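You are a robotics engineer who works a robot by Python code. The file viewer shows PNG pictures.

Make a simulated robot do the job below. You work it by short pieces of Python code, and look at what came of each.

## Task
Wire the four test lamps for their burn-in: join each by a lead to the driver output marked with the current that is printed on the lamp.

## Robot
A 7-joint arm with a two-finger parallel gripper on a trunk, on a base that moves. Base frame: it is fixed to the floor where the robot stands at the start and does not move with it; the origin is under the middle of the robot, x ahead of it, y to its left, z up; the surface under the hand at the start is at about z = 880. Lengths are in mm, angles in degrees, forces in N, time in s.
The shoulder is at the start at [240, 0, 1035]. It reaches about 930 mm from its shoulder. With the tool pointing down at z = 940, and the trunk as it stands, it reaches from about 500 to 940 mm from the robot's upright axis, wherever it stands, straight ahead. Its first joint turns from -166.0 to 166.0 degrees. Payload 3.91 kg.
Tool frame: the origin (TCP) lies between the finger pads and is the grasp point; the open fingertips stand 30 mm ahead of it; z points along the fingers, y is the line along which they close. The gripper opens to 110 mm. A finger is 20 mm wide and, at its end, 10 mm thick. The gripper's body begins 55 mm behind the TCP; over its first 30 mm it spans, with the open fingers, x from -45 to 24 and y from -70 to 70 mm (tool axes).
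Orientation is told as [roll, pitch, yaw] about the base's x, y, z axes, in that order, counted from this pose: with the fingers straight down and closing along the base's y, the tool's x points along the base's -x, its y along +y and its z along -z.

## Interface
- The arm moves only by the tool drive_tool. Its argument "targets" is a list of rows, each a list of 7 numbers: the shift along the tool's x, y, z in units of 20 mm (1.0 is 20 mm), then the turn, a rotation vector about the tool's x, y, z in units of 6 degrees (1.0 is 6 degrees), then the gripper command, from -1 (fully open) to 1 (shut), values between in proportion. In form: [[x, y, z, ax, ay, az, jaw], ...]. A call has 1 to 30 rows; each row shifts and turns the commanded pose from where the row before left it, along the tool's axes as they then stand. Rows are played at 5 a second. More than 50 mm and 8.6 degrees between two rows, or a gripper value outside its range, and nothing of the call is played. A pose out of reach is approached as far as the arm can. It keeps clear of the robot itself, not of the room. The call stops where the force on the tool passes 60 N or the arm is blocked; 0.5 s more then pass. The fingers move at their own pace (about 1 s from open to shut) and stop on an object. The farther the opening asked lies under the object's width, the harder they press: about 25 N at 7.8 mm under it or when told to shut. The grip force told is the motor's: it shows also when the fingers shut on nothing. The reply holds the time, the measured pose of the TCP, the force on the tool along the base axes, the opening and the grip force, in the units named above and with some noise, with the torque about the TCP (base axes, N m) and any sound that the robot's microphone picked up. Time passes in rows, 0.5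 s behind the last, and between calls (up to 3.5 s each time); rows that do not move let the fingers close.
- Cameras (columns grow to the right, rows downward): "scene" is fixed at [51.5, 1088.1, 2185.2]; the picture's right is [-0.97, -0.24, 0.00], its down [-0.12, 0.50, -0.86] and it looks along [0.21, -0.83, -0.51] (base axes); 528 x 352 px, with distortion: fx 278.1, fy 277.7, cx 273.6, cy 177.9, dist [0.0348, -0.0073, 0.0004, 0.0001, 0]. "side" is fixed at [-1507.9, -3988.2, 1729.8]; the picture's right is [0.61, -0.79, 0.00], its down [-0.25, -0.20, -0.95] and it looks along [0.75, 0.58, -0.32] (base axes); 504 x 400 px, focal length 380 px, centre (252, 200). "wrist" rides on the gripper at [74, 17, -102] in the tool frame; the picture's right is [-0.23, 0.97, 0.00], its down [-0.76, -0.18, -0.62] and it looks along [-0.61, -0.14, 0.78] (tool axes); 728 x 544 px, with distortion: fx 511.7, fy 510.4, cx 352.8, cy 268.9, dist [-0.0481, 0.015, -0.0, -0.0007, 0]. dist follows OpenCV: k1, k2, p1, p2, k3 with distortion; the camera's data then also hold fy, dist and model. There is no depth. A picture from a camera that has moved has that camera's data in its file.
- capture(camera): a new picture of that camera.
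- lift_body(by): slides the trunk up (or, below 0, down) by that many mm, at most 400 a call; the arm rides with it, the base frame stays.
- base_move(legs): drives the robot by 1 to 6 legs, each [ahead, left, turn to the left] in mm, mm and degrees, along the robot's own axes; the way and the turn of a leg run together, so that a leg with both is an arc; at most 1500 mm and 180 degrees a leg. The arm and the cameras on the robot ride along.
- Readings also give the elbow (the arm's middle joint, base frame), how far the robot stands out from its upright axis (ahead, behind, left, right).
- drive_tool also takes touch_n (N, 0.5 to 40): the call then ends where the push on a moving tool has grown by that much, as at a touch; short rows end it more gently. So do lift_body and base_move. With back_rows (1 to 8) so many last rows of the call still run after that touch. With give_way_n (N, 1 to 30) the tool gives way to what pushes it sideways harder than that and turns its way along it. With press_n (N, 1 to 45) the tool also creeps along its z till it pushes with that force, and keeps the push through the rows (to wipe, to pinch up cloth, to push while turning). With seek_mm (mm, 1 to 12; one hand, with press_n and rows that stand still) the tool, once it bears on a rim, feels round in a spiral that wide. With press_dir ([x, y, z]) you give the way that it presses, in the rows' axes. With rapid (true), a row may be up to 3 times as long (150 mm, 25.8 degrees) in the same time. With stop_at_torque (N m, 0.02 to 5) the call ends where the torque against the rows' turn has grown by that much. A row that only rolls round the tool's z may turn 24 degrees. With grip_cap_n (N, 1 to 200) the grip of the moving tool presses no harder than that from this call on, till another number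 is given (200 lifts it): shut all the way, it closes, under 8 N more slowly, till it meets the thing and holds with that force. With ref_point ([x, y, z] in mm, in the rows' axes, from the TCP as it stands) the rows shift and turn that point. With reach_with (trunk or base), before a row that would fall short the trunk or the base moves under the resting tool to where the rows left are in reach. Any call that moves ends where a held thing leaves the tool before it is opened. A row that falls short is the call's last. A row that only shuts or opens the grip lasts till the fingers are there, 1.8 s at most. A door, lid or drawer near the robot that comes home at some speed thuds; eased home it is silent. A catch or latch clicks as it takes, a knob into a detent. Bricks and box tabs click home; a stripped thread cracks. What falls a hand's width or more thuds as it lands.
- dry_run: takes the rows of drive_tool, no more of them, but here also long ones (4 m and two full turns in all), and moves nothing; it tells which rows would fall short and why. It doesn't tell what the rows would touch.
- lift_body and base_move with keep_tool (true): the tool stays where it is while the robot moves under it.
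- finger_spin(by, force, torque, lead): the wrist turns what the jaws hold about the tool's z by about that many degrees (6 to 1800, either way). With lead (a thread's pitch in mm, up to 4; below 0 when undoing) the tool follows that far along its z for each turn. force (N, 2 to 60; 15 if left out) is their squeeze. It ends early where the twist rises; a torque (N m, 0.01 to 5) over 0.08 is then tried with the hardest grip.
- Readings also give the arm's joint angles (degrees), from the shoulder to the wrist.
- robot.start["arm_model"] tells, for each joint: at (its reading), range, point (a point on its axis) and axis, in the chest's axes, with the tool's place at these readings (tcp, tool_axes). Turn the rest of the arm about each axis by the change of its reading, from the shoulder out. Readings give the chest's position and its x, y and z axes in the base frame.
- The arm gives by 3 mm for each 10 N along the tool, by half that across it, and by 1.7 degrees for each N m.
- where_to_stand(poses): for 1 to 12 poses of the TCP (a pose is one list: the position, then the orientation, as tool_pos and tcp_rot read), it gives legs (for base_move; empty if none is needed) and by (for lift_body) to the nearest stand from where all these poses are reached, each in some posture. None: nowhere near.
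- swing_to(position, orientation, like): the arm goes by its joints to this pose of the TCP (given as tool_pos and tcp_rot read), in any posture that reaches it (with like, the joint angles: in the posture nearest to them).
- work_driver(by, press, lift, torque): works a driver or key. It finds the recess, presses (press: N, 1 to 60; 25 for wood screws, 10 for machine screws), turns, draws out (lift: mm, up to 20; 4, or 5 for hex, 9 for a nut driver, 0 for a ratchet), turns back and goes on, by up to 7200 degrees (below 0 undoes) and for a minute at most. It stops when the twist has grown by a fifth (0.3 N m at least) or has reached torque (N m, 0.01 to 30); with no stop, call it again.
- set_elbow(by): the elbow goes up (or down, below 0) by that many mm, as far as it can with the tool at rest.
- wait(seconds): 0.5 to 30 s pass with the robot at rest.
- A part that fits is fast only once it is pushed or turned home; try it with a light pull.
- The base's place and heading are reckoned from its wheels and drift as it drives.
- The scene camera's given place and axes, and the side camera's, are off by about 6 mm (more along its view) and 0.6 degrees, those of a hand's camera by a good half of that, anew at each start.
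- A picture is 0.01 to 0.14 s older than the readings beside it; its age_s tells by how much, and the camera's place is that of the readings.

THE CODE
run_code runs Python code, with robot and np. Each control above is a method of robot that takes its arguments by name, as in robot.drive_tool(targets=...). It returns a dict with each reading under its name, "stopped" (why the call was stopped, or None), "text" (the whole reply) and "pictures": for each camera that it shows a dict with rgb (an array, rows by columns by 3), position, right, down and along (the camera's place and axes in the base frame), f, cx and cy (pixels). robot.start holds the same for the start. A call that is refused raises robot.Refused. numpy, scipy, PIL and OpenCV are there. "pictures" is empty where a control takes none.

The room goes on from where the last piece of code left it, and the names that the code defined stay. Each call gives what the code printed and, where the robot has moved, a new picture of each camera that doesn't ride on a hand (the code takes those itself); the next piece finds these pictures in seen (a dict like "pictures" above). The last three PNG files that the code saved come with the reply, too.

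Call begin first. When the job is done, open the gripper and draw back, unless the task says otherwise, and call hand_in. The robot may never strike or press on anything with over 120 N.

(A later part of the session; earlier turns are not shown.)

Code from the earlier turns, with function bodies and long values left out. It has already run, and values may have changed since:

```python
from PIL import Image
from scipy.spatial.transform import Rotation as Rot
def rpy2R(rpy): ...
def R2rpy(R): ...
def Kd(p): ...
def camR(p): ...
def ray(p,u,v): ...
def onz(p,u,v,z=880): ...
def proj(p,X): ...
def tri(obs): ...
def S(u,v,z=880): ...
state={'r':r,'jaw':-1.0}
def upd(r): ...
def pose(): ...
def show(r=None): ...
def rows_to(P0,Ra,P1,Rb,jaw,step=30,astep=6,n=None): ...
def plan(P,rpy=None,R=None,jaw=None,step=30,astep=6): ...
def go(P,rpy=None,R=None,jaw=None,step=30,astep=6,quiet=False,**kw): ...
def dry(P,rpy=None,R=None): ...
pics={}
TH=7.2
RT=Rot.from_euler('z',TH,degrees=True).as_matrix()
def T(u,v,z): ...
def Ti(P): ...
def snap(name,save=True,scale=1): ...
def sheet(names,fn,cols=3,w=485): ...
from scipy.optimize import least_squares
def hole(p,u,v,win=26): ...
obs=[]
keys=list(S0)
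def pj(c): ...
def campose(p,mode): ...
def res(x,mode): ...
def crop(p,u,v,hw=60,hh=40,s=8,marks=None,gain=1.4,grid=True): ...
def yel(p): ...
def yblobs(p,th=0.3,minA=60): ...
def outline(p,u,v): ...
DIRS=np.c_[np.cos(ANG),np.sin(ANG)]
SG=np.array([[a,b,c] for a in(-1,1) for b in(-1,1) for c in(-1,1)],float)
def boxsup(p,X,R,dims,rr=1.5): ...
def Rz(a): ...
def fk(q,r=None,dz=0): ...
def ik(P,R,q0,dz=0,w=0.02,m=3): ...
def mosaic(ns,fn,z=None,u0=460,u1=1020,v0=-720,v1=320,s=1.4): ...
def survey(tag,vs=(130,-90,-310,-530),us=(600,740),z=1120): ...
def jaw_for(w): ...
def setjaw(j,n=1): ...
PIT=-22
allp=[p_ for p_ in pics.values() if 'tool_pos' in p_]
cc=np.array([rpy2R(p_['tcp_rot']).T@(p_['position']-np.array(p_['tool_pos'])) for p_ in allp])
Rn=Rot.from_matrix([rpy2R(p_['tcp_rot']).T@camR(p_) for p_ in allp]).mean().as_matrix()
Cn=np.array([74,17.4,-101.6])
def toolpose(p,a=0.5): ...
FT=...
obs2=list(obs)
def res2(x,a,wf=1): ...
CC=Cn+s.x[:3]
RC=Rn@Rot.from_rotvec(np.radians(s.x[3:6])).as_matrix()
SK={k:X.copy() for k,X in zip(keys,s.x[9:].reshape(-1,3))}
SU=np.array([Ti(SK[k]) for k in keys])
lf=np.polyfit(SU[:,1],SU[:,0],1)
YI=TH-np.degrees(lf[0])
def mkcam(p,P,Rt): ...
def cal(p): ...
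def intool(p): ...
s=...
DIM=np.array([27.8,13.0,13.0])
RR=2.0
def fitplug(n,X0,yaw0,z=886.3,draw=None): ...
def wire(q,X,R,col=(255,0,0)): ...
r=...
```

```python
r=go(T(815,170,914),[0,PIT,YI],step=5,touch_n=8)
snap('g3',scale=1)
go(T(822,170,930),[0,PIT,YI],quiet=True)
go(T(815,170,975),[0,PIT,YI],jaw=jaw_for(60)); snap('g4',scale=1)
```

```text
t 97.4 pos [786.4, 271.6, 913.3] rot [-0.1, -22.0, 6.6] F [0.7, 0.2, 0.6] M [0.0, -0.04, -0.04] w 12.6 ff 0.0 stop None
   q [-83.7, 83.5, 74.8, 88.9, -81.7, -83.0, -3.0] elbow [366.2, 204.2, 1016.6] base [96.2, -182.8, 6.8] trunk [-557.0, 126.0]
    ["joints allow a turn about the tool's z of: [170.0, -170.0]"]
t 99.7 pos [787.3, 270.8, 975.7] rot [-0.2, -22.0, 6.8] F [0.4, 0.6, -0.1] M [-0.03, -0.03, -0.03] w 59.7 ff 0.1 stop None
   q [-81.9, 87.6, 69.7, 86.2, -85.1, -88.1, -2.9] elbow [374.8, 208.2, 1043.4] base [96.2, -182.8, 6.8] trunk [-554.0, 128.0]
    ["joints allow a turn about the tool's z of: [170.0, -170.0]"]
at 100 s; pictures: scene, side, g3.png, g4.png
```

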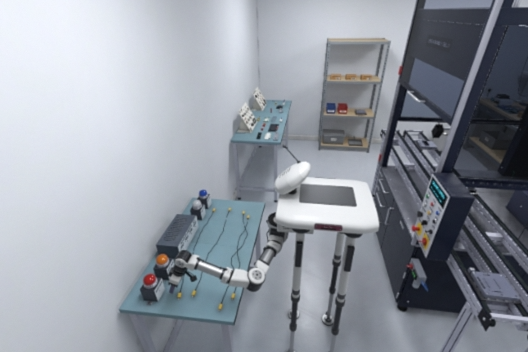

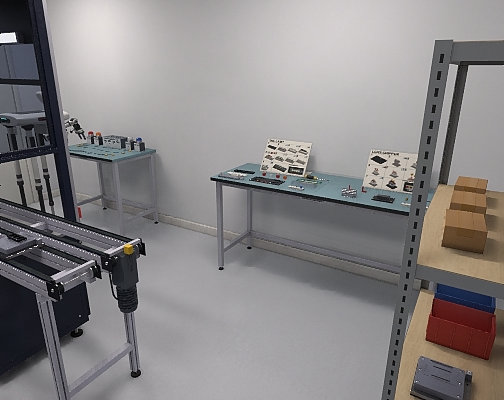

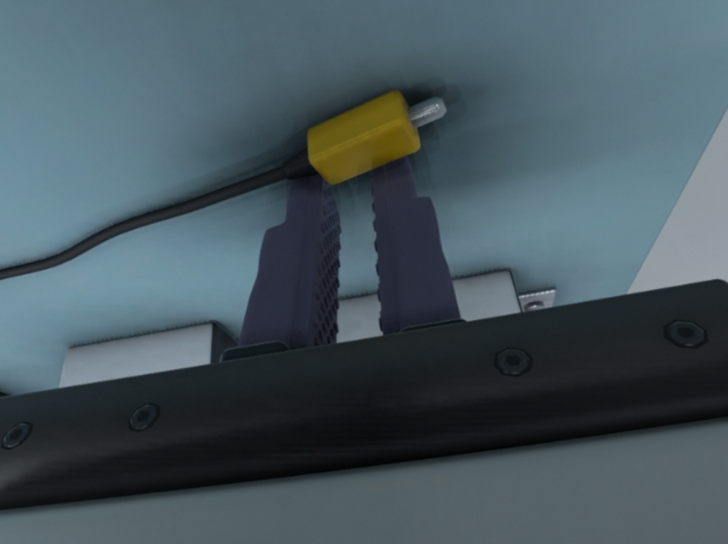

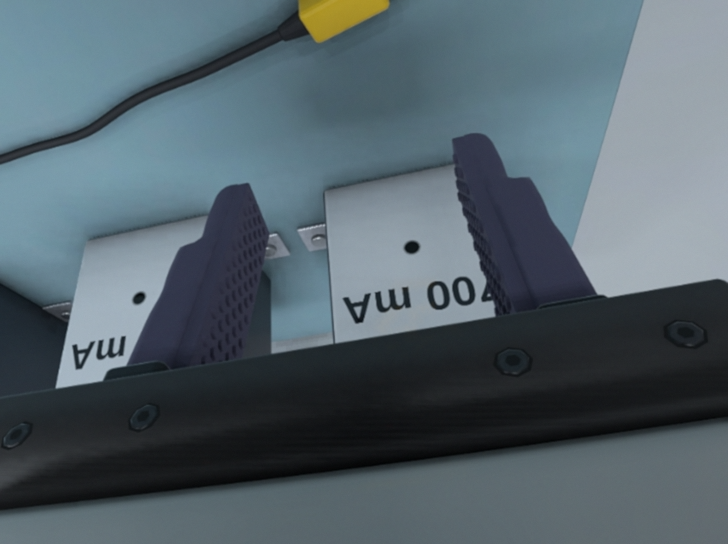

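```python
go(T(790,-200,1000),[0,PIT,YI],quiet=True)
go(T(825,-560,955),[0,PIT,YI],jaw=jaw_for(60)); snap('g5',save=False)
Xp,yp=fitplug('g5',T(847,-565,886),-84)
u_,v_,_=Ti(Xp)
go(T(u_+14,v_+4,938),[0,PIT,YI],jaw=jaw_for(12),quiet=True,step=10)
r=go(T(u_+14,v_+4,914),[0,PIT,YI],step=3,touch_n=4)
if not r['stopped']:
    r=go(T(815,v_+5,914),[0,PIT,YI],step=5,touch_n=8)
snap('g6')
go(T(822,v_+5,930),[0,PIT,YI],quiet=True)
go(T(780,v_+5,975),[0,PIT,YI],jaw=jaw_for(60)); snap('g7',scale=1)
Xar,yar=fitplug('g7',T(800,-565,886),-90)
```

```text
t 106.7 pos [886.4, -454.0, 955.8] rot [-0.1, -22.1, 6.7] F [0.4, -0.7, 0.1] M [0.0, -0.01, 0.01] w 59.7 ff 0.1 stop None
   q [-3.6, 99.8, 84.7, 85.2, -77.6, -92.5, -80.6] elbow [690.3, -122.4, 1102.9] base [96.2, -182.7, 6.8] trunk [-554.0, 128.0]
    ["joints allow a turn about the tool's z of: [250.0, -90.0]"]
g5 plug [ 846.7 -563.7  886.3] yaw -84.3 rms 0.69
t 111.3 pos [923.3, -447.8, 913.1] rot [0.4, -21.8, 6.6] F [-0.5, -0.6, 0.2] M [0.03, 0.01, 0.01] w 11.8 ff 0.0 stop None
   q [-2.4, 96.8, 88.0, 79.4, -74.9, -88.5, -76.8] elbow [693.2, -129.9, 1079.0] base [96.2, -182.8, 6.8] trunk [-554.0, 128.0]
    ["joints allow a turn about the tool's z of: [250.0, -100.0]"]
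t 113.6 pos [876.6, -451.5, 914.4] rot [-0.2, -22.2, 7.3] F [-0.2, 0.9, 1.3] M [-0.04, 0.02, -0.04] w 11.8 ff 0.0 stop None
   q [-4.7, 97.2, 87.5, 89.1, -75.2, -90.4, -84.6] elbow [691.4, -114.2, 1083.7] base [96.2, -182.8, 6.8] trunk [-554.0, 128.0]
    ["joints allow a turn about the tool's z of: [250.0, -90.0]"]
t 116.0 pos [844.4, -455.5, 973.8] rot [0.3, -22.0, 6.5] F [-0.1, -1.0, -0.1] M [0.03, 0.04, -0.01] w 59.8 ff 0.2 stop None
   q [-4.6, 101.3, 82.6, 92.4, -79.6, -96.2, -86.4] elbow [686.8, -120.5, 1115.8] base [96.2, -182.8, 6.8] trunk [-554.0, 128.0]
    ["joints allow a turn about the tool's z of: [260.0, -90.0]"]
g7 plug [ 801.8 -555.4  886.3] yaw -98.5 rms 0.56
at 117 s; pictures: scene, side, g6.png, g7.png
```

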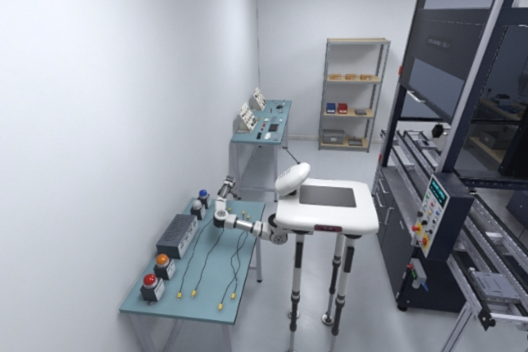

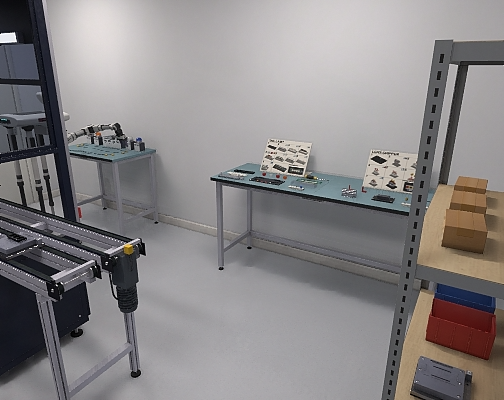

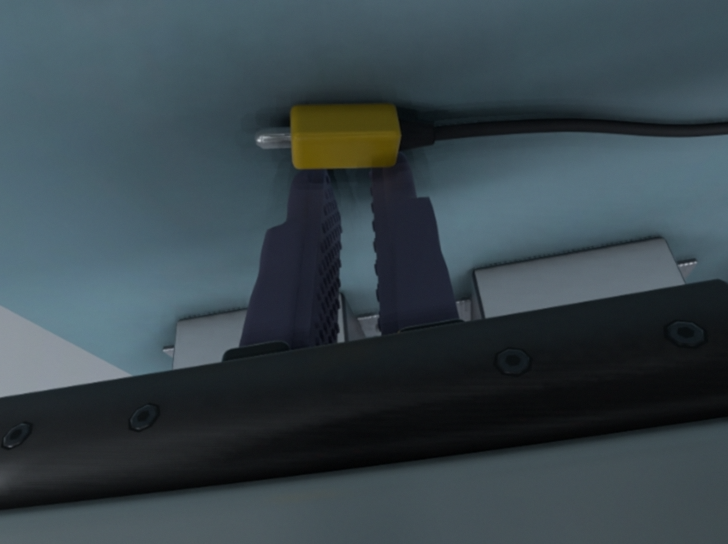

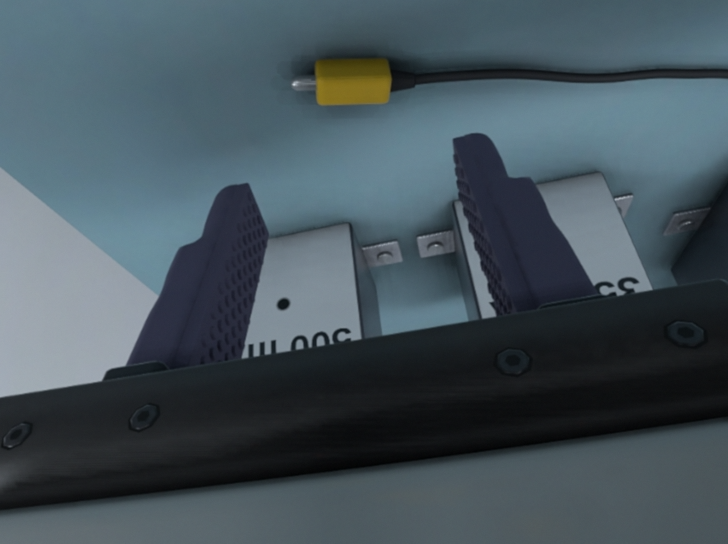

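```python
FWD=10.0; ZG=912.8
def hd(y): return np.array([np.cos(np.radians(y)),np.sin(np.radians(y)),0.])
def gpose(X,y): 
    P=np.array(X)-FWD*hd(y); P[2]=ZG; return P
def hover(X,y,name,w=36):
    P=gpose(X,y)+[0,0,28]-hd(y)*15
    r=go(P+[0,0,35],[0,PIT,y],jaw=jaw_for(w),quiet=True)
    if r['stopped']: return
    r=go(P,[0,PIT,y],step=10,touch_n=5)
    snap(name)
    return fitplug(name,X,y,draw='k.png')
go(T(760,-545,1000),[0,PIT,-45],quiet=True)
Xp,yp=hover(Xar,yar,'h1')
```

```text
t 123.0 pos [870.0, -427.2, 939.8] rot [0.2, -21.9, -98.5] F [-0.2, 0.9, 1.2] M [0.03, 0.0, 0.0] w 35.8 ff 0.1 stop None
   q [-13.0, 86.2, 72.7, 82.9, -96.6, -88.6, 35.1] elbow [684.4, -65.5, 1030.0] base [96.2, -182.8, 6.8] trunk [-554.0, 128.0]
    ["joints allow a turn about the tool's z of: [130.0, -210.0]"]
h1 plug [ 803.5 -554.8  886.3] yaw -98.9 rms 0.82
at 124 s; pictures: scene, side, h1.png, k.png
```

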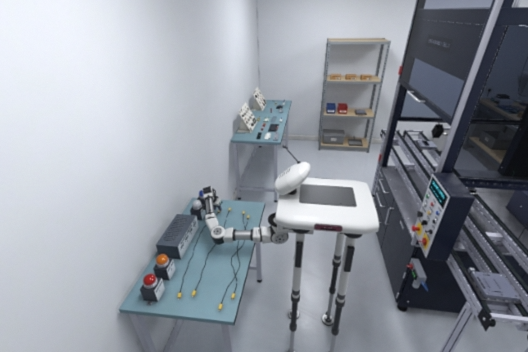

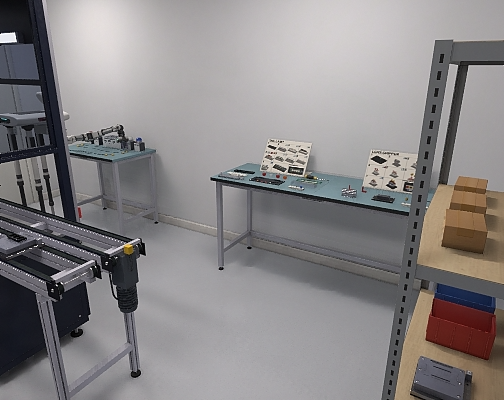

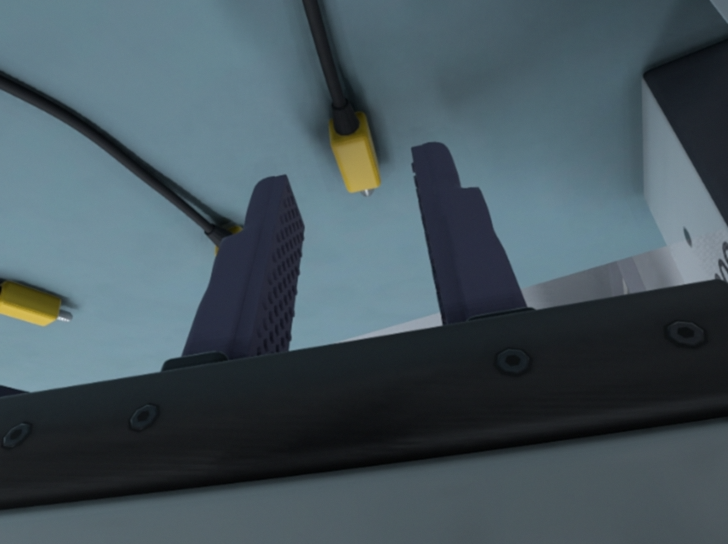

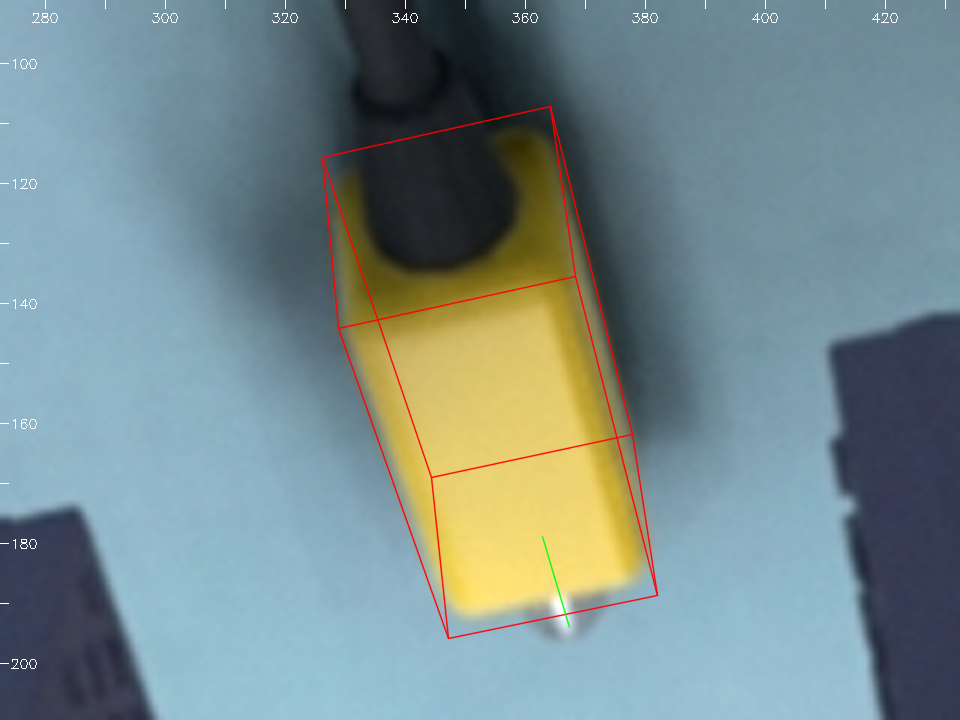

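```python
DIM=np.array([27.8,12.2,12.2]); RR=1.5
def descend(X,y,name):
    P=gpose(X,y)
    go(P+[0,0,14],[0,PIT,y],step=8,quiet=True,jaw=jaw_for(32))
    r=go(P,[0,PIT,y],step=2.5,touch_n=4)
    p=snap(name); 
    X2,y2=fitplug(name,X,y,z=886.1,draw='k.png')
    q=cal(p); d=X2-q['P']; print('plug rel. tool: fwd %.1f left %.1f z %.1f'%(d@hd(y),d@hd(y+90),d[2]),'in tool',q['R'].T@d)
    return X2,y2
X2,y2=descend(Xp,yp,'h2')
```

```text
t 126.2 pos [867.9, -440.2, 912.5] rot [0.1, -21.6, -98.9] F [0.1, 0.3, 0.3] M [0.04, 0.02, -0.05] w 31.7 ff 0.0 stop None
   q [-11.5, 84.0, 74.2, 82.5, -94.4, -87.2, 35.3] elbow [686.9, -74.3, 1016.6] base [96.2, -182.8, 6.8] trunk [-560.0, 123.0]
    ["joints allow a turn about the tool's z of: [130.0, -210.0]"]
h2 plug [ 802.6 -555.   886.1] yaw -98.7 rms 0.44
plug rel. tool: fwd 10.0 left 0.1 z -26.0 in tool [ 0.2  0.  27.8]
at 127 s; pictures: scene, side, h2.png, k.png
```

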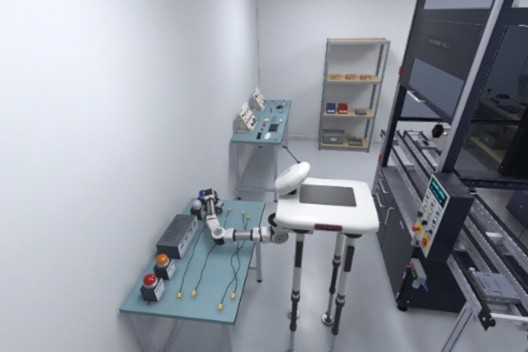

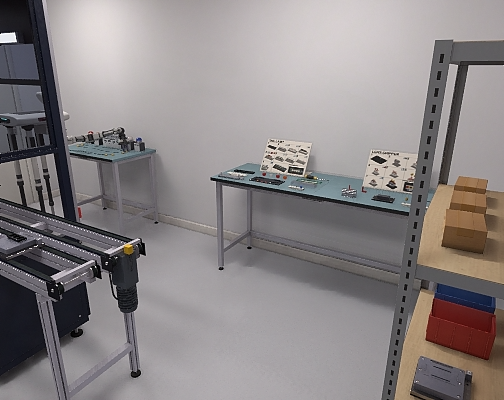

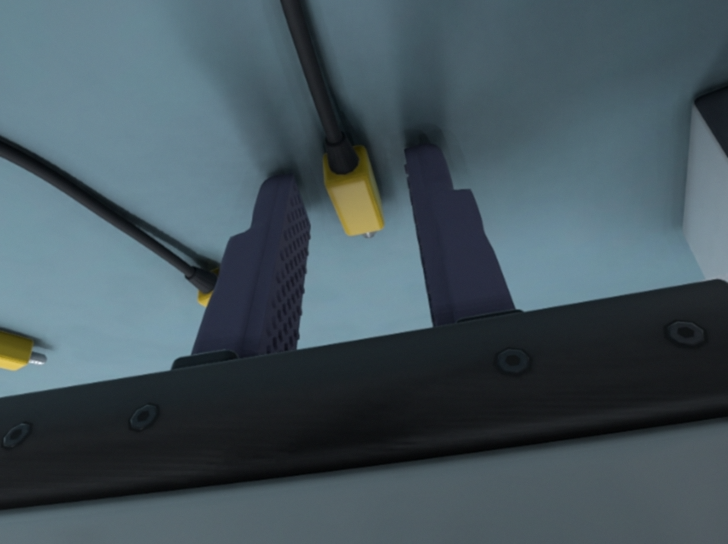

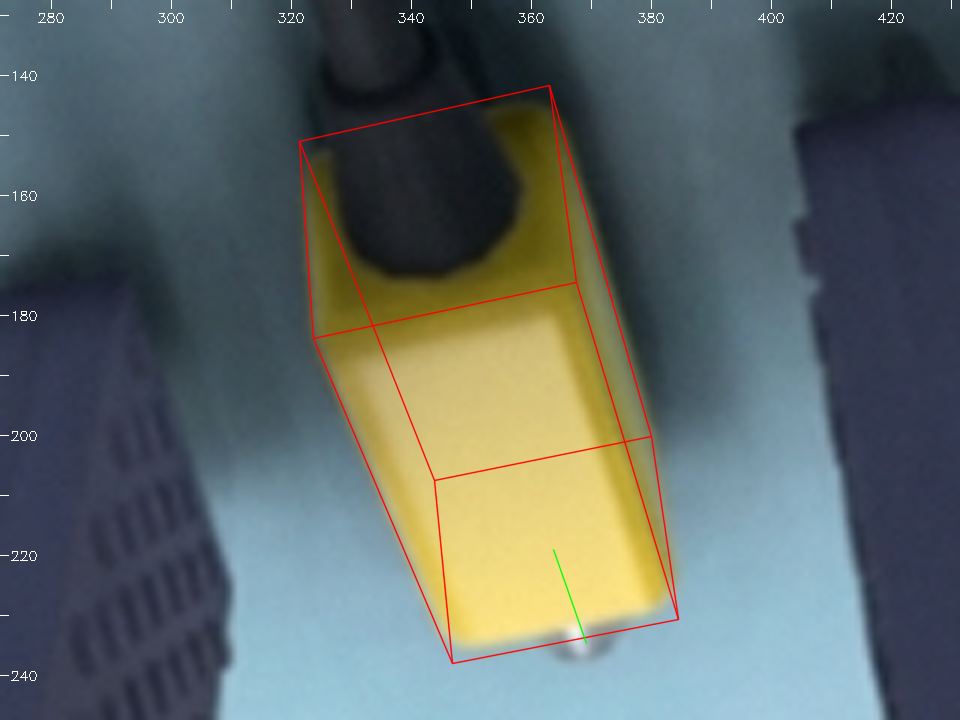

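```python
def grab(X,y,name):
    q=cal(pics[name]); Xt=q['R'].T@(np.array(X)-q['P']); Xt[1]=0
    ax=q['R'].T@hd(y); ax[1]=0; ax/=np.linalg.norm(ax)
    Rp=np.array([ax,[0,1,0],np.cross(ax,[0,1,0])]).T
    state['Xt'],state['Rp']=Xt,Rp
    r=setjaw(1.0); r=upd(robot.wait(seconds=0.5)); show(r)
    snap(name+'c',save=False)
    P,R=pose(); go(P+[0,0,45]-hd(y)*6,R=R,step=8)
    snap(name+'l')
    Image.fromarray(np.hstack([crop(intool(pics[n]),355,195,60,65,6,marks=wire(intool(pics[n]),Xt,Rp)) for n in (name+'c',name+'l')])).save('k.png')
grab(X2,y2,'h2')
```

```text
t 128.2 pos [867.8, -440.2, 912.9] rot [0.2, -21.6, -98.9] F [0.1, 0.4, 0.0] M [-0.01, -0.04, -0.03] w 11.9 ff 25.2 stop None
   q [-11.5, 84.1, 74.2, 82.5, -94.5, -87.2, 35.3] elbow [684.3, -70.8, 1017.8] base [96.2, -182.8, 6.8] trunk [-560.0, 123.0]
    ['mean force: [-0.07, -0.18, 0.48]']
t 130.3 pos [869.3, -433.6, 958.5] rot [0.2, -21.6, -98.9] F [-0.3, 0.0, 0.1] M [-0.01, -0.03, 0.04] w 11.9 ff 25.6 stop None
   q [-11.0, 87.1, 70.7, 81.2, -96.6, -91.0, 34.9] elbow [685.4, -75.5, 1035.7] base [96.2, -182.8, 6.8] trunk [-552.0, 131.0]
    ["joints allow a turn about the tool's z of: [130.0, -210.0]"]
at 131 s; pictures: scene, side, h2l.png, k.png
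```

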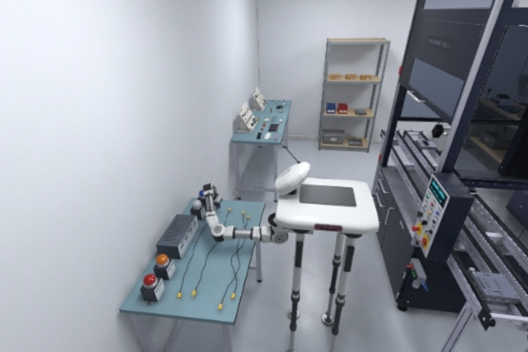

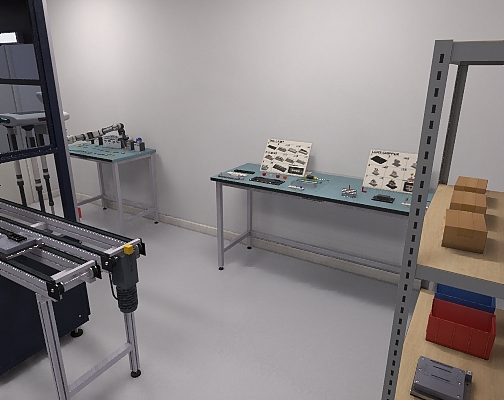

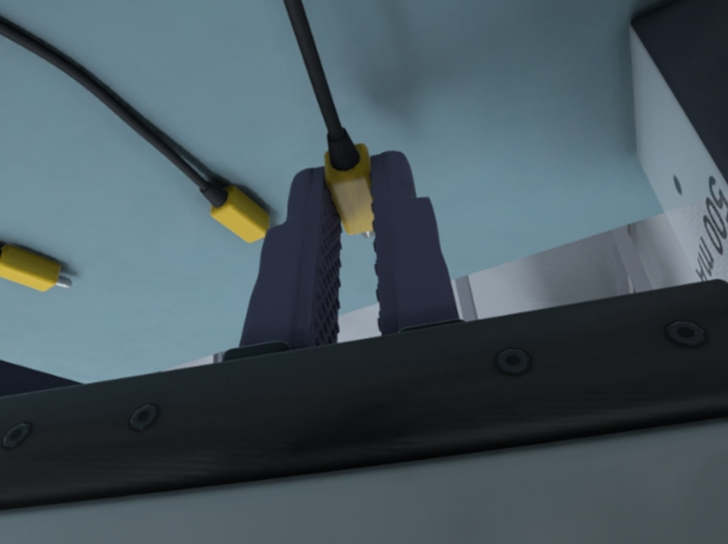

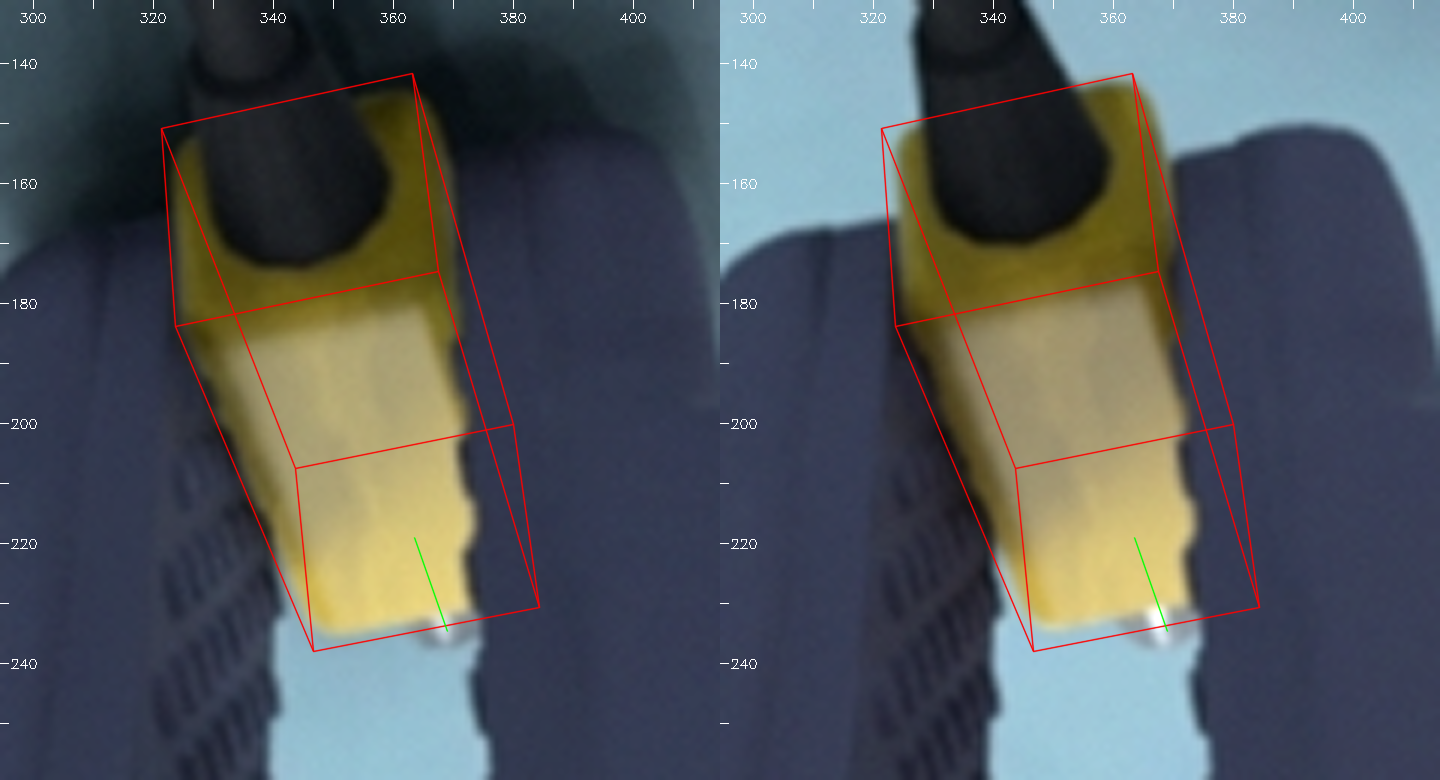

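```python
NI=hd(YI); LI=hd(YI+90); UZ=np.array([0,0,1.])
def face_pt(k):
    X=Ti(SK[k]); X[0]=np.polyval(lf,X[1]); X[2]=924.5; return RT@X
def tip_t(): return state['Xt']+23.4*state['Rp'][:,0]
def Rins():
    return np.array([NI,LI,UZ]).T@state['Rp'].T
def prepose(k,back,left=0,up=0):
    R=Rins(); return face_pt(k)-back*NI+left*LI+up*UZ-R@tip_t(),R
def rel(d,n=1,jaw=None,**kw):
    P,R=pose()
    if jaw is not None: state['jaw']=jaw
    row=[float(a) for a in R.T@np.array(d,float)/n/20]+[0,0,0,state['jaw']]
    return upd(robot.drive_tool(targets=[row]*n,**kw))
def look(k,name):
    p=snap(name); q=cal(p); u,v=proj(q,face_pt(k))[0]; h=hole(q,u,v,16)
    qt=intool(p); m=wire(qt,state['Xt'],state['Rp'])+[((u,v),(0,255,255))]
    tip=q['P']+q['R']@tip_t(); out=None
    if h:
        o,w=ray(q,h[0],h[1]); H=o+w*((face_pt(k)-o)@NI)/(w@NI); d=H-tip; out=d
        m.append(((h[0],h[1]),(255,0,255)))
        print('hole px',np.round(h,1),'hole-tip: fwd %.1f left %.1f up %.1f'%(d@NI,d@LI,d[2]),' vs map',Ti(H-face_pt(k)))
    else:
        d=face_pt(k)-tip; print('no hole; by map: fwd %.1f left %.1f up %.1f'%(d@NI,d@LI,d[2]))
    Image.fromarray(np.hstack([crop(qt,355,205,55,75,6),crop(qt,355,205,55,75,6,marks=m)])).save('k.png')
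    return out
go(T(790,-510,975),[0,PIT,-55],step=12,astep=5,quiet=True)
P,R=prepose('wht',55,4,8); go(P,R=R,step=12,astep=5)
P,R=prepose('wht',12,4,0); go(P,R=R,step=6,touch_n=4)
d=look('wht','i1')
```

```text
t 136.0 pos [864.0, -374.1, 958.1] rot [-0.3, -21.6, 6.8] F [-0.7, 0.4, -0.3] M [0.0, 0.01, 0.0] w 12.0 ff 24.8 stop None
   q [-16.2, 95.8, 78.8, 99.1, -76.0, -96.9, -80.8] elbow [677.7, -46.4, 1080.9] base [96.2, -182.8, 6.8] trunk [-554.0, 128.0]
    ["joints allow a turn about the tool's z of: [250.0, -100.0]"]
t 138.4 pos [905.4, -367.3, 948.4] rot [0.0, -21.6, 7.1] F [-0.2, -0.2, 0.0] M [0.01, 0.01, 0.02] w 12.0 ff 24.9 stop None
   q [-14.6, 94.7, 79.7, 91.4, -73.9, -95.0, -75.0] elbow [681.0, -51.4, 1073.8] base [96.2, -182.8, 6.8] trunk [-554.0, 128.0]
    ["joints allow a turn about the tool's z of: [240.0, -100.0]"]
hole px [363.  258.6 228.2] hole-tip: fwd 13.5 left -4.9 up 0.6  vs map [ 0.   0.6 -1.1]
at 139 s; pictures: scene, side, i1.png, k.png
```

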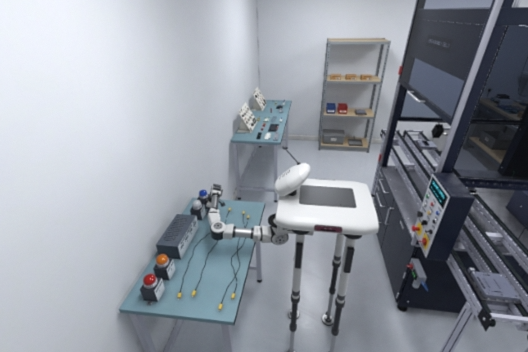

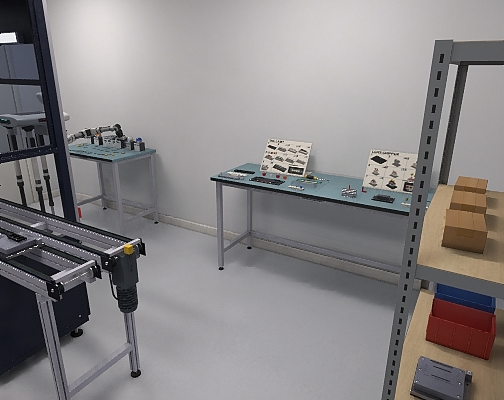

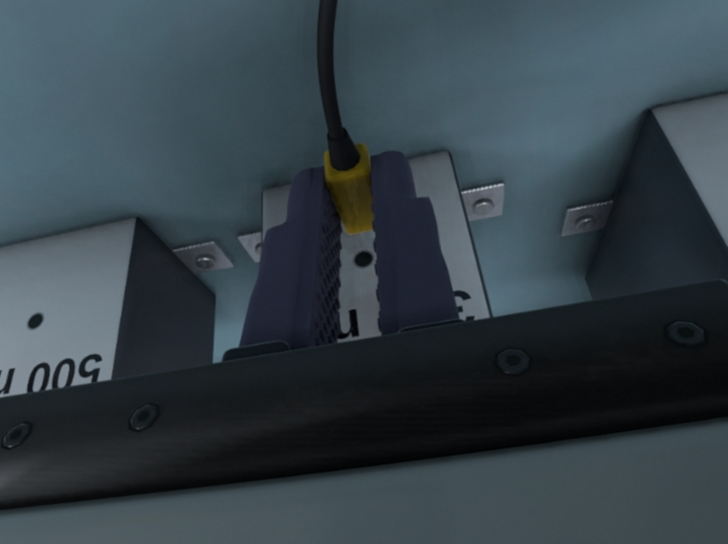

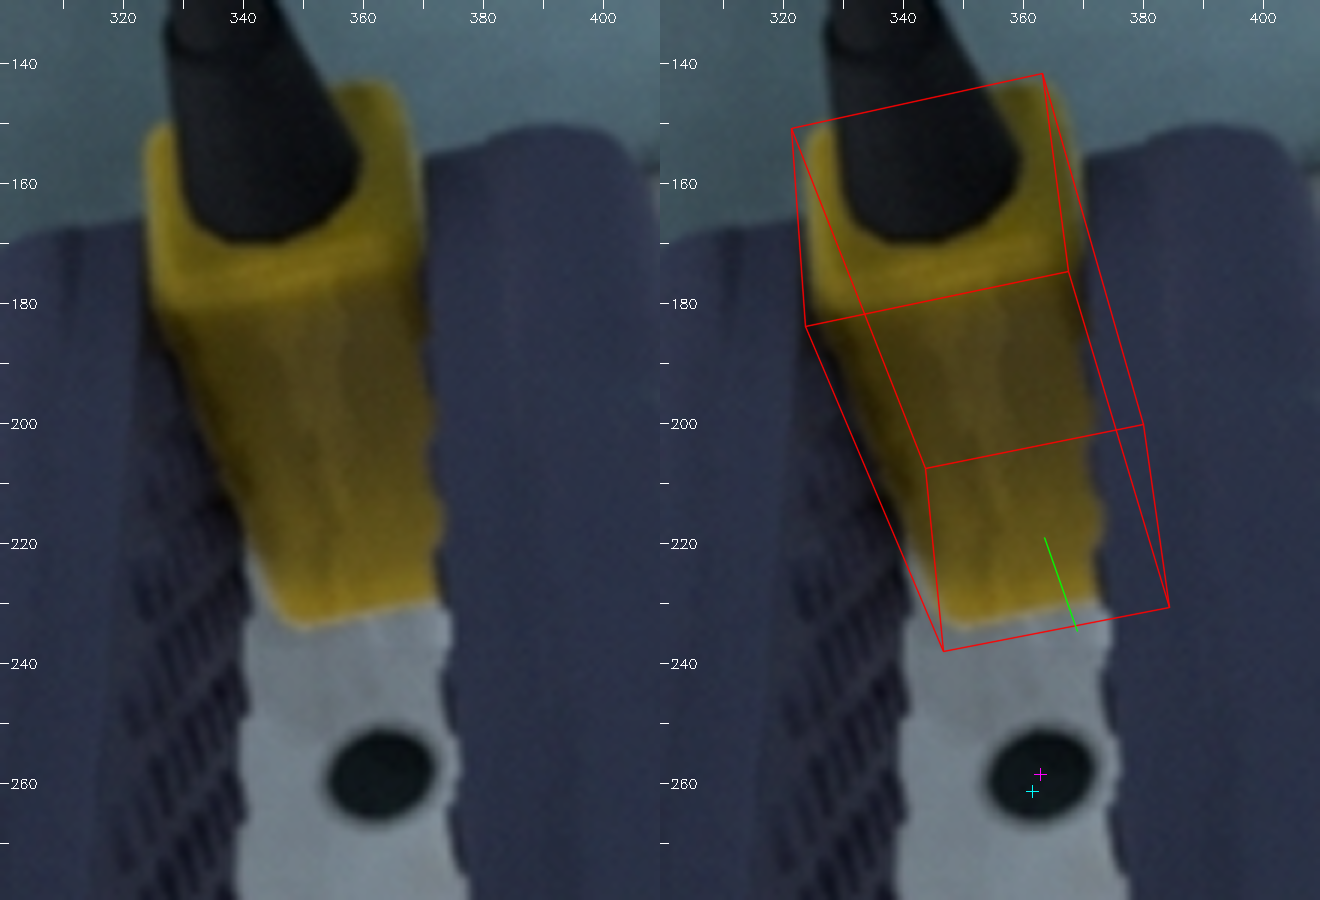

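```python
def depth(k):
    p=robot.capture(camera='wrist')['pictures']['wrist']; p['tool_pos']=state['r']['tool_pos']; p['tcp_rot']=state['r']['tcp_rot']
    P,R=toolpose(p); d=P+R@tip_t()-face_pt(k); F=np.array(state['r']['force'])
    print('tip rel. socket: in %.1f left %.1f up %.1f | F fwd %.1f left %.1f up %.1f'%(d@NI,d@LI,d[2],F@NI,F@LI,F[2]), '| stop:',(state['r']['stopped'] or '')[:40], [l for l in state['r']['text'].split('\n') if 'sound' in l or 'hear' in l or 'click' in l])
    return d@NI
rel(NI*8+LI*(d@LI+0.2)+UZ*(d[2]+0.3),n=3); depth('wht')
r=rel(NI*16,n=16,touch_n=4); show(); depth('wht')
snap('i2')
Image.fromarray(crop(intool(pics['i2']),355,205,55,75,6)).save('k.png')
```

```text
tip rel. socket: in -4.7 left 0.0 up -1.1 | F fwd -0.1 left -0.5 up -0.5 | stop:  []
t 141.6 pos [917.6, -370.8, 950.9] rot [0.2, -21.7, 7.1] F [-0.8, 0.3, 1.5] M [0.02, -0.07, 0.03] w 12.0 ff 25.0 stop stopped in row 6: the force on the tool changed by as much as was asked; the commanded pose now lies on the row's line, as far along as the tool got
   q [-13.3, 94.7, 80.4, 88.4, -73.4, -94.2, -73.5] elbow [682.9, -64.0, 1077.9] base [96.2, -182.8, 6.8] trunk [-558.0, 125.0]
    ["joints allow a turn about the tool's z of: [240.0, -110.0]", "stopped in row 6: the force on the tool changed by as much as was asked; the commanded pose now lies on the row's line, as far along as the tool got"]
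tip rel. socket: in -1.0 left 0.5 up 0.0 | F fwd -0.8 left 0.4 up 1.5 | stop: stopped in row 6: the force on the tool  []
at 142 s; pictures: scene, side, i2.png, k.png
```

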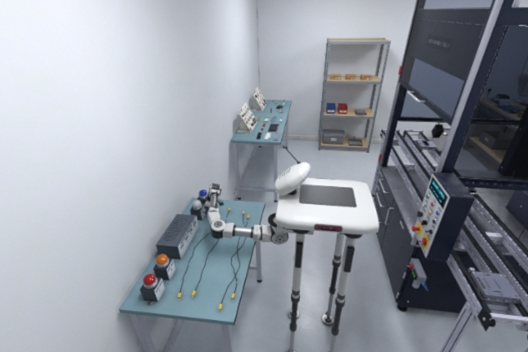

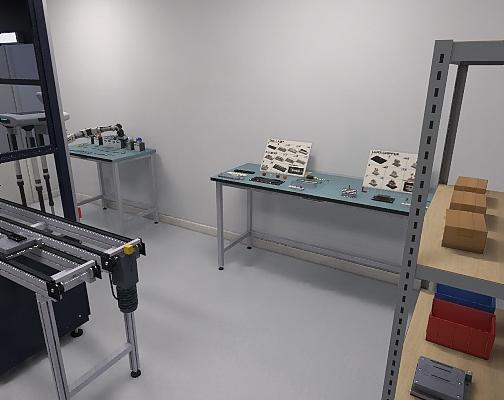

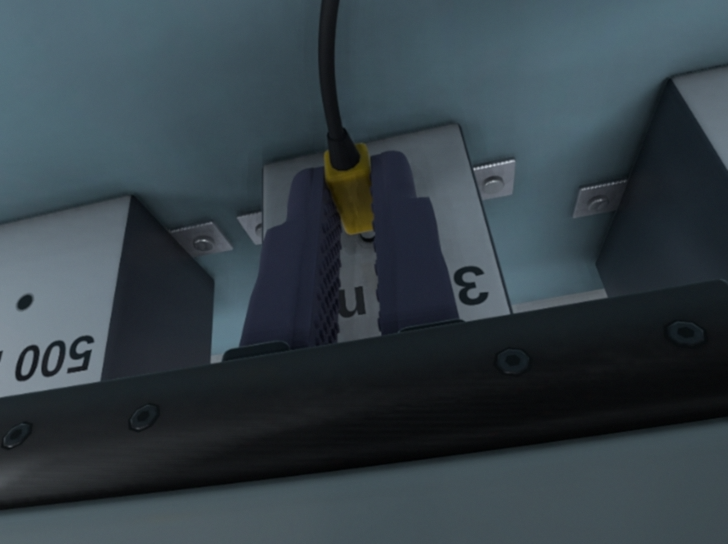

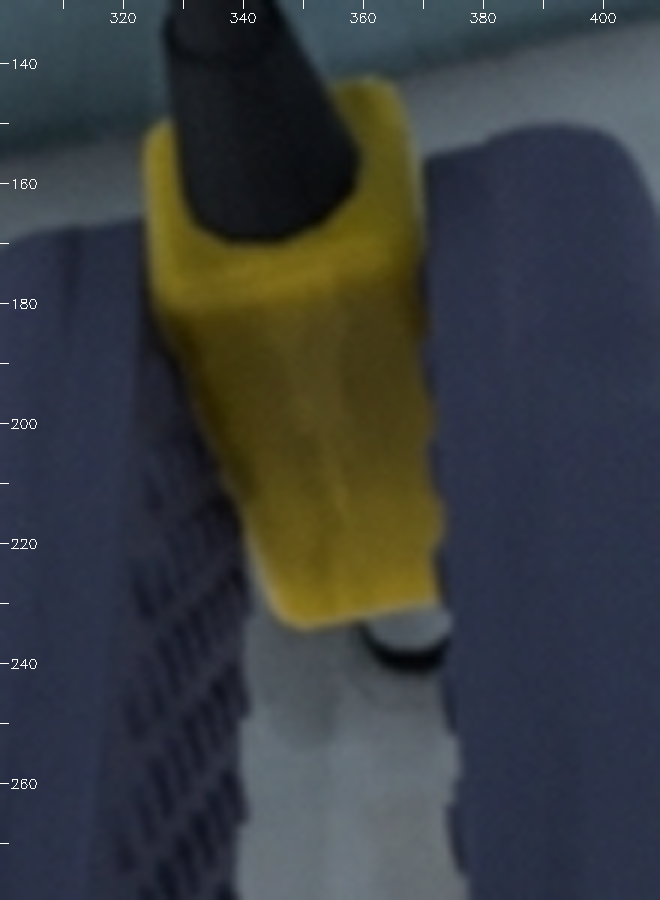

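```python
rel(UZ*0.7-NI*0.3); depth('wht')
r=rel(NI*8,n=12,touch_n=7); show(); depth('wht')
snap('i3',save=False)
Image.fromarray(crop(intool(pics['i3']),355,205,55,75,6,gain=2)).save('k.png')
```

```text
tip rel. socket: in -1.1 left 0.5 up 0.1 | F fwd -0.2 left -0.7 up 1.2 | stop:  []
t 145.6 pos [921.1, -370.8, 951.9] rot [0.2, -21.2, 7.0] F [0.3, -0.4, 0.0] M [0.02, 0.0, 0.0] w 11.9 ff 24.9 stop stopped in row 12: the force on the tool changed by as much as was asked; the commanded pose now lies on the row's line, as far along as the tool got
   q [-12.9, 94.6, 80.1, 87.1, -73.7, -94.3, -72.5] elbow [684.1, -64.7, 1079.9] base [96.3, -182.8, 6.8] trunk [-558.0, 125.0]
    ["joints allow a turn about the tool's z of: [240.0, -110.0]", "stopped in row 12: the force on the tool changed by as much as was asked; the commanded pose now lies on the row's line, as far along as the tool got"]
tip rel. socket: in 2.4 left -0.3 up 0.4 | F fwd 0.3 left -0.4 up 0.0 | stop: stopped in row 12: the force on the tool []
at 146 s; pictures: scene, side, k.png
```

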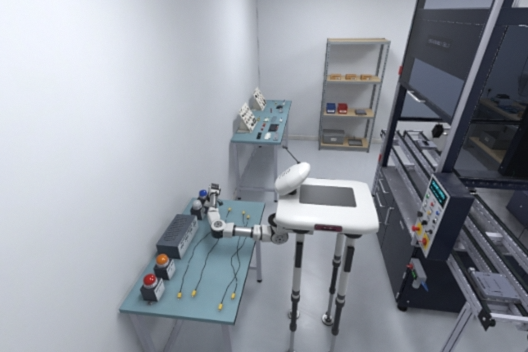

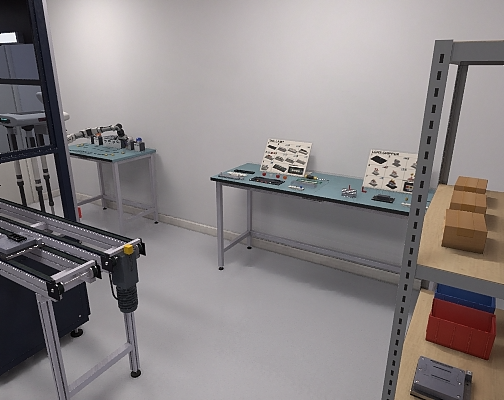

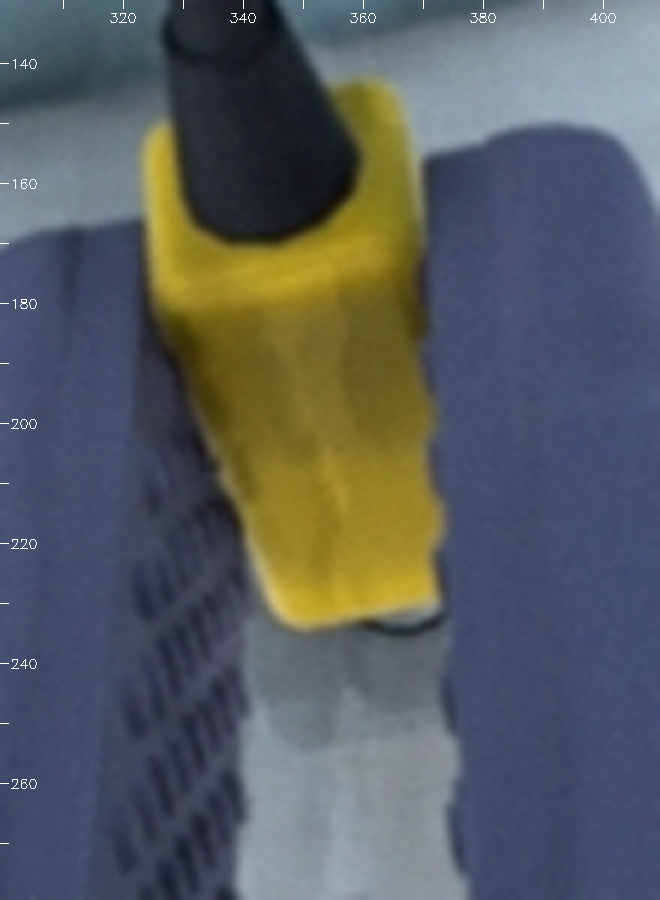

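```python
r=rel(NI*11,n=14,touch_n=16); show(); depth('wht')
snap('i4',save=False)
Image.fromarray(crop(intool(pics['i4']),355,205,55,75,6,gain=2)).save('k.png')
```

```text
t 149.2 pos [926.6, -370.4, 952.1] rot [0.3, -20.8, 7.0] F [-14.9, 2.7, 0.3] M [0.08, 0.48, 0.11] w 11.9 ff 25.2 stop None
   q [-12.3, 94.5, 80.0, 85.3, -73.8, -94.3, -71.3] elbow [684.2, -66.6, 1075.2] base [96.1, -182.8, 6.8] trunk [-558.0, 125.0]
    ["joints allow a turn about the tool's z of: [240.0, -110.0]", 'heard: snap']
tip rel. socket: in 8.0 left -0.5 up 1.0 | F fwd -14.5 left 4.5 up 0.3 | stop:  ['heard: snap']
at 150 s; pictures: scene, side, k.png
```

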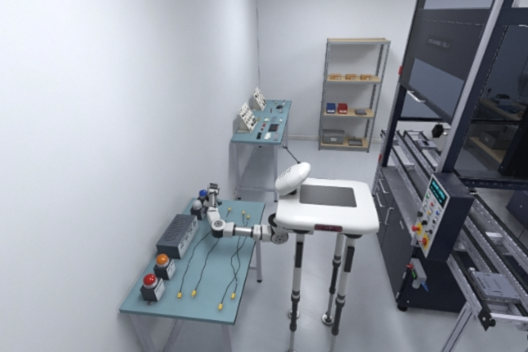

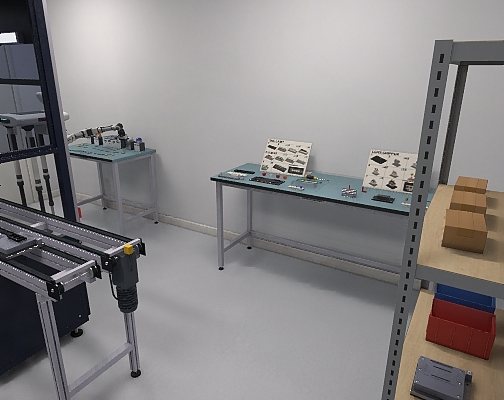

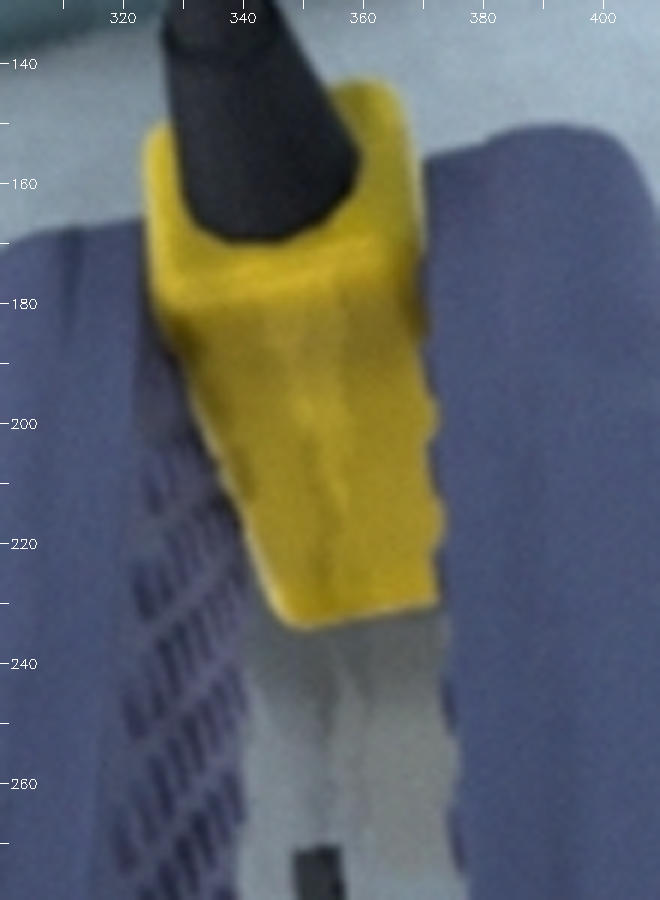

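```python
def meanF():
    r=upd(robot.wait(seconds=0.5)); F=np.array(r.get('mean force',r['force'])); return np.array([F@NI,F@LI,F[2]])
rel(NI*1.2,n=2); depth('wht')
def relax(k):
    for i in range(4):
        F=meanF()
        if np.abs(F).max()<1.5: break
        rel(NI*F[0]*0.26+LI*F[1]*0.18+UZ*F[2]*0.2,n=2); depth(k)
relax('wht')
```

```text
tip rel. socket: in 8.0 left 0.2 up 0.5 | F fwd -15.3 left 4.4 up 0.7 | stop:  []
tip rel. socket: in 8.0 left -0.4 up 0.5 | F fwd -4.3 left 1.0 up -1.1 | stop:  []
tip rel. socket: in 7.7 left -0.0 up 0.7 | F fwd -1.6 left -1.0 up -0.7 | stop:  []
tip rel. socket: in 7.5 left -0.2 up 0.6 | F fwd -2.5 left -1.8 up -0.5 | stop:  []
tip rel. socket: in 7.8 left 0.2 up 0.4 | F fwd 0.0 left -0.7 up 0.2 | stop:  []
at 154 s; pictures: scene, side
```

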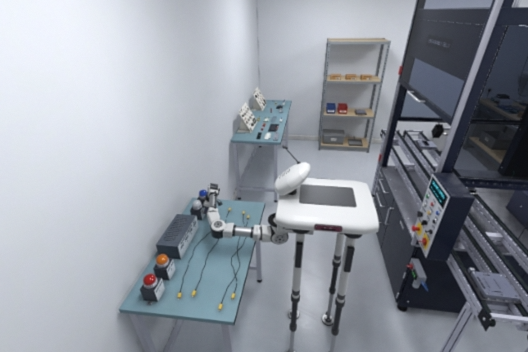

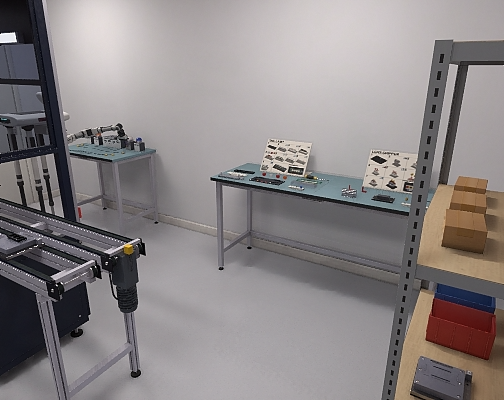

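```python
def release(k):
    setjaw(jaw_for(30)); r=upd(robot.wait(seconds=0.5)); print('w',r['grip_width'],r['force'])
    r=rel(-NI*16+UZ*36,n=6,touch_n=5); 
    if r['stopped']: show(); return r
    r=rel(-NI*30+UZ*30,n=3); show(); return r
release('wht')
go(T(850,-455,1000),[0,5,-35],jaw=jaw_for(70),step=15); p_=snap('j1')
u,v=proj(cal(p_),face_pt('wht'))[0]
q=cal(p_); Xs=face_pt('wht')-NI*13.9
Image.fromarray(np.hstack([crop(q,u,v-15,55,55,6,gain=1.6),crop(q,u,v-15,55,55,6,gain=1.6,marks=wire(q,Xs,Rz(YI)))])).save('k.png')
```

```text
w 30.0 [-0.7, -0.3, -0.7]
t 158.7 pos [880.8, -374.3, 1019.3] rot [-0.1, -21.5, 7.0] F [-1.1, 0.0, 0.7] M [-0.01, 0.02, -0.01] w 30.0 ff 0.1 stop None
   q [-13.7, 99.2, 74.3, 92.1, -78.5, -100.8, -76.3] elbow [678.7, -60.6, 1109.5] base [96.2, -182.8, 6.8] trunk [-550.0, 132.0]
    ["joints allow a turn about the tool's z of: [250.0, -100.0]"]
t 161.0 pos [900.1, -346.6, 998.9] rot [0.2, 5.0, -34.9] F [-0.7, 0.8, 0.3] M [0.02, 0.03, 0.01] w 70.1 ff 0.0 stop None
   q [-8.9, 103.0, 83.1, 68.2, -101.4, -105.8, -19.5] elbow [681.7, -92.8, 1125.6] base [96.2, -182.8, 6.8] trunk [-556.0, 126.0]
    ["joints allow a turn about the tool's z of: [190.0, -160.0]"]
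at 162 s; pictures: scene, side, j1.png, k.png
```

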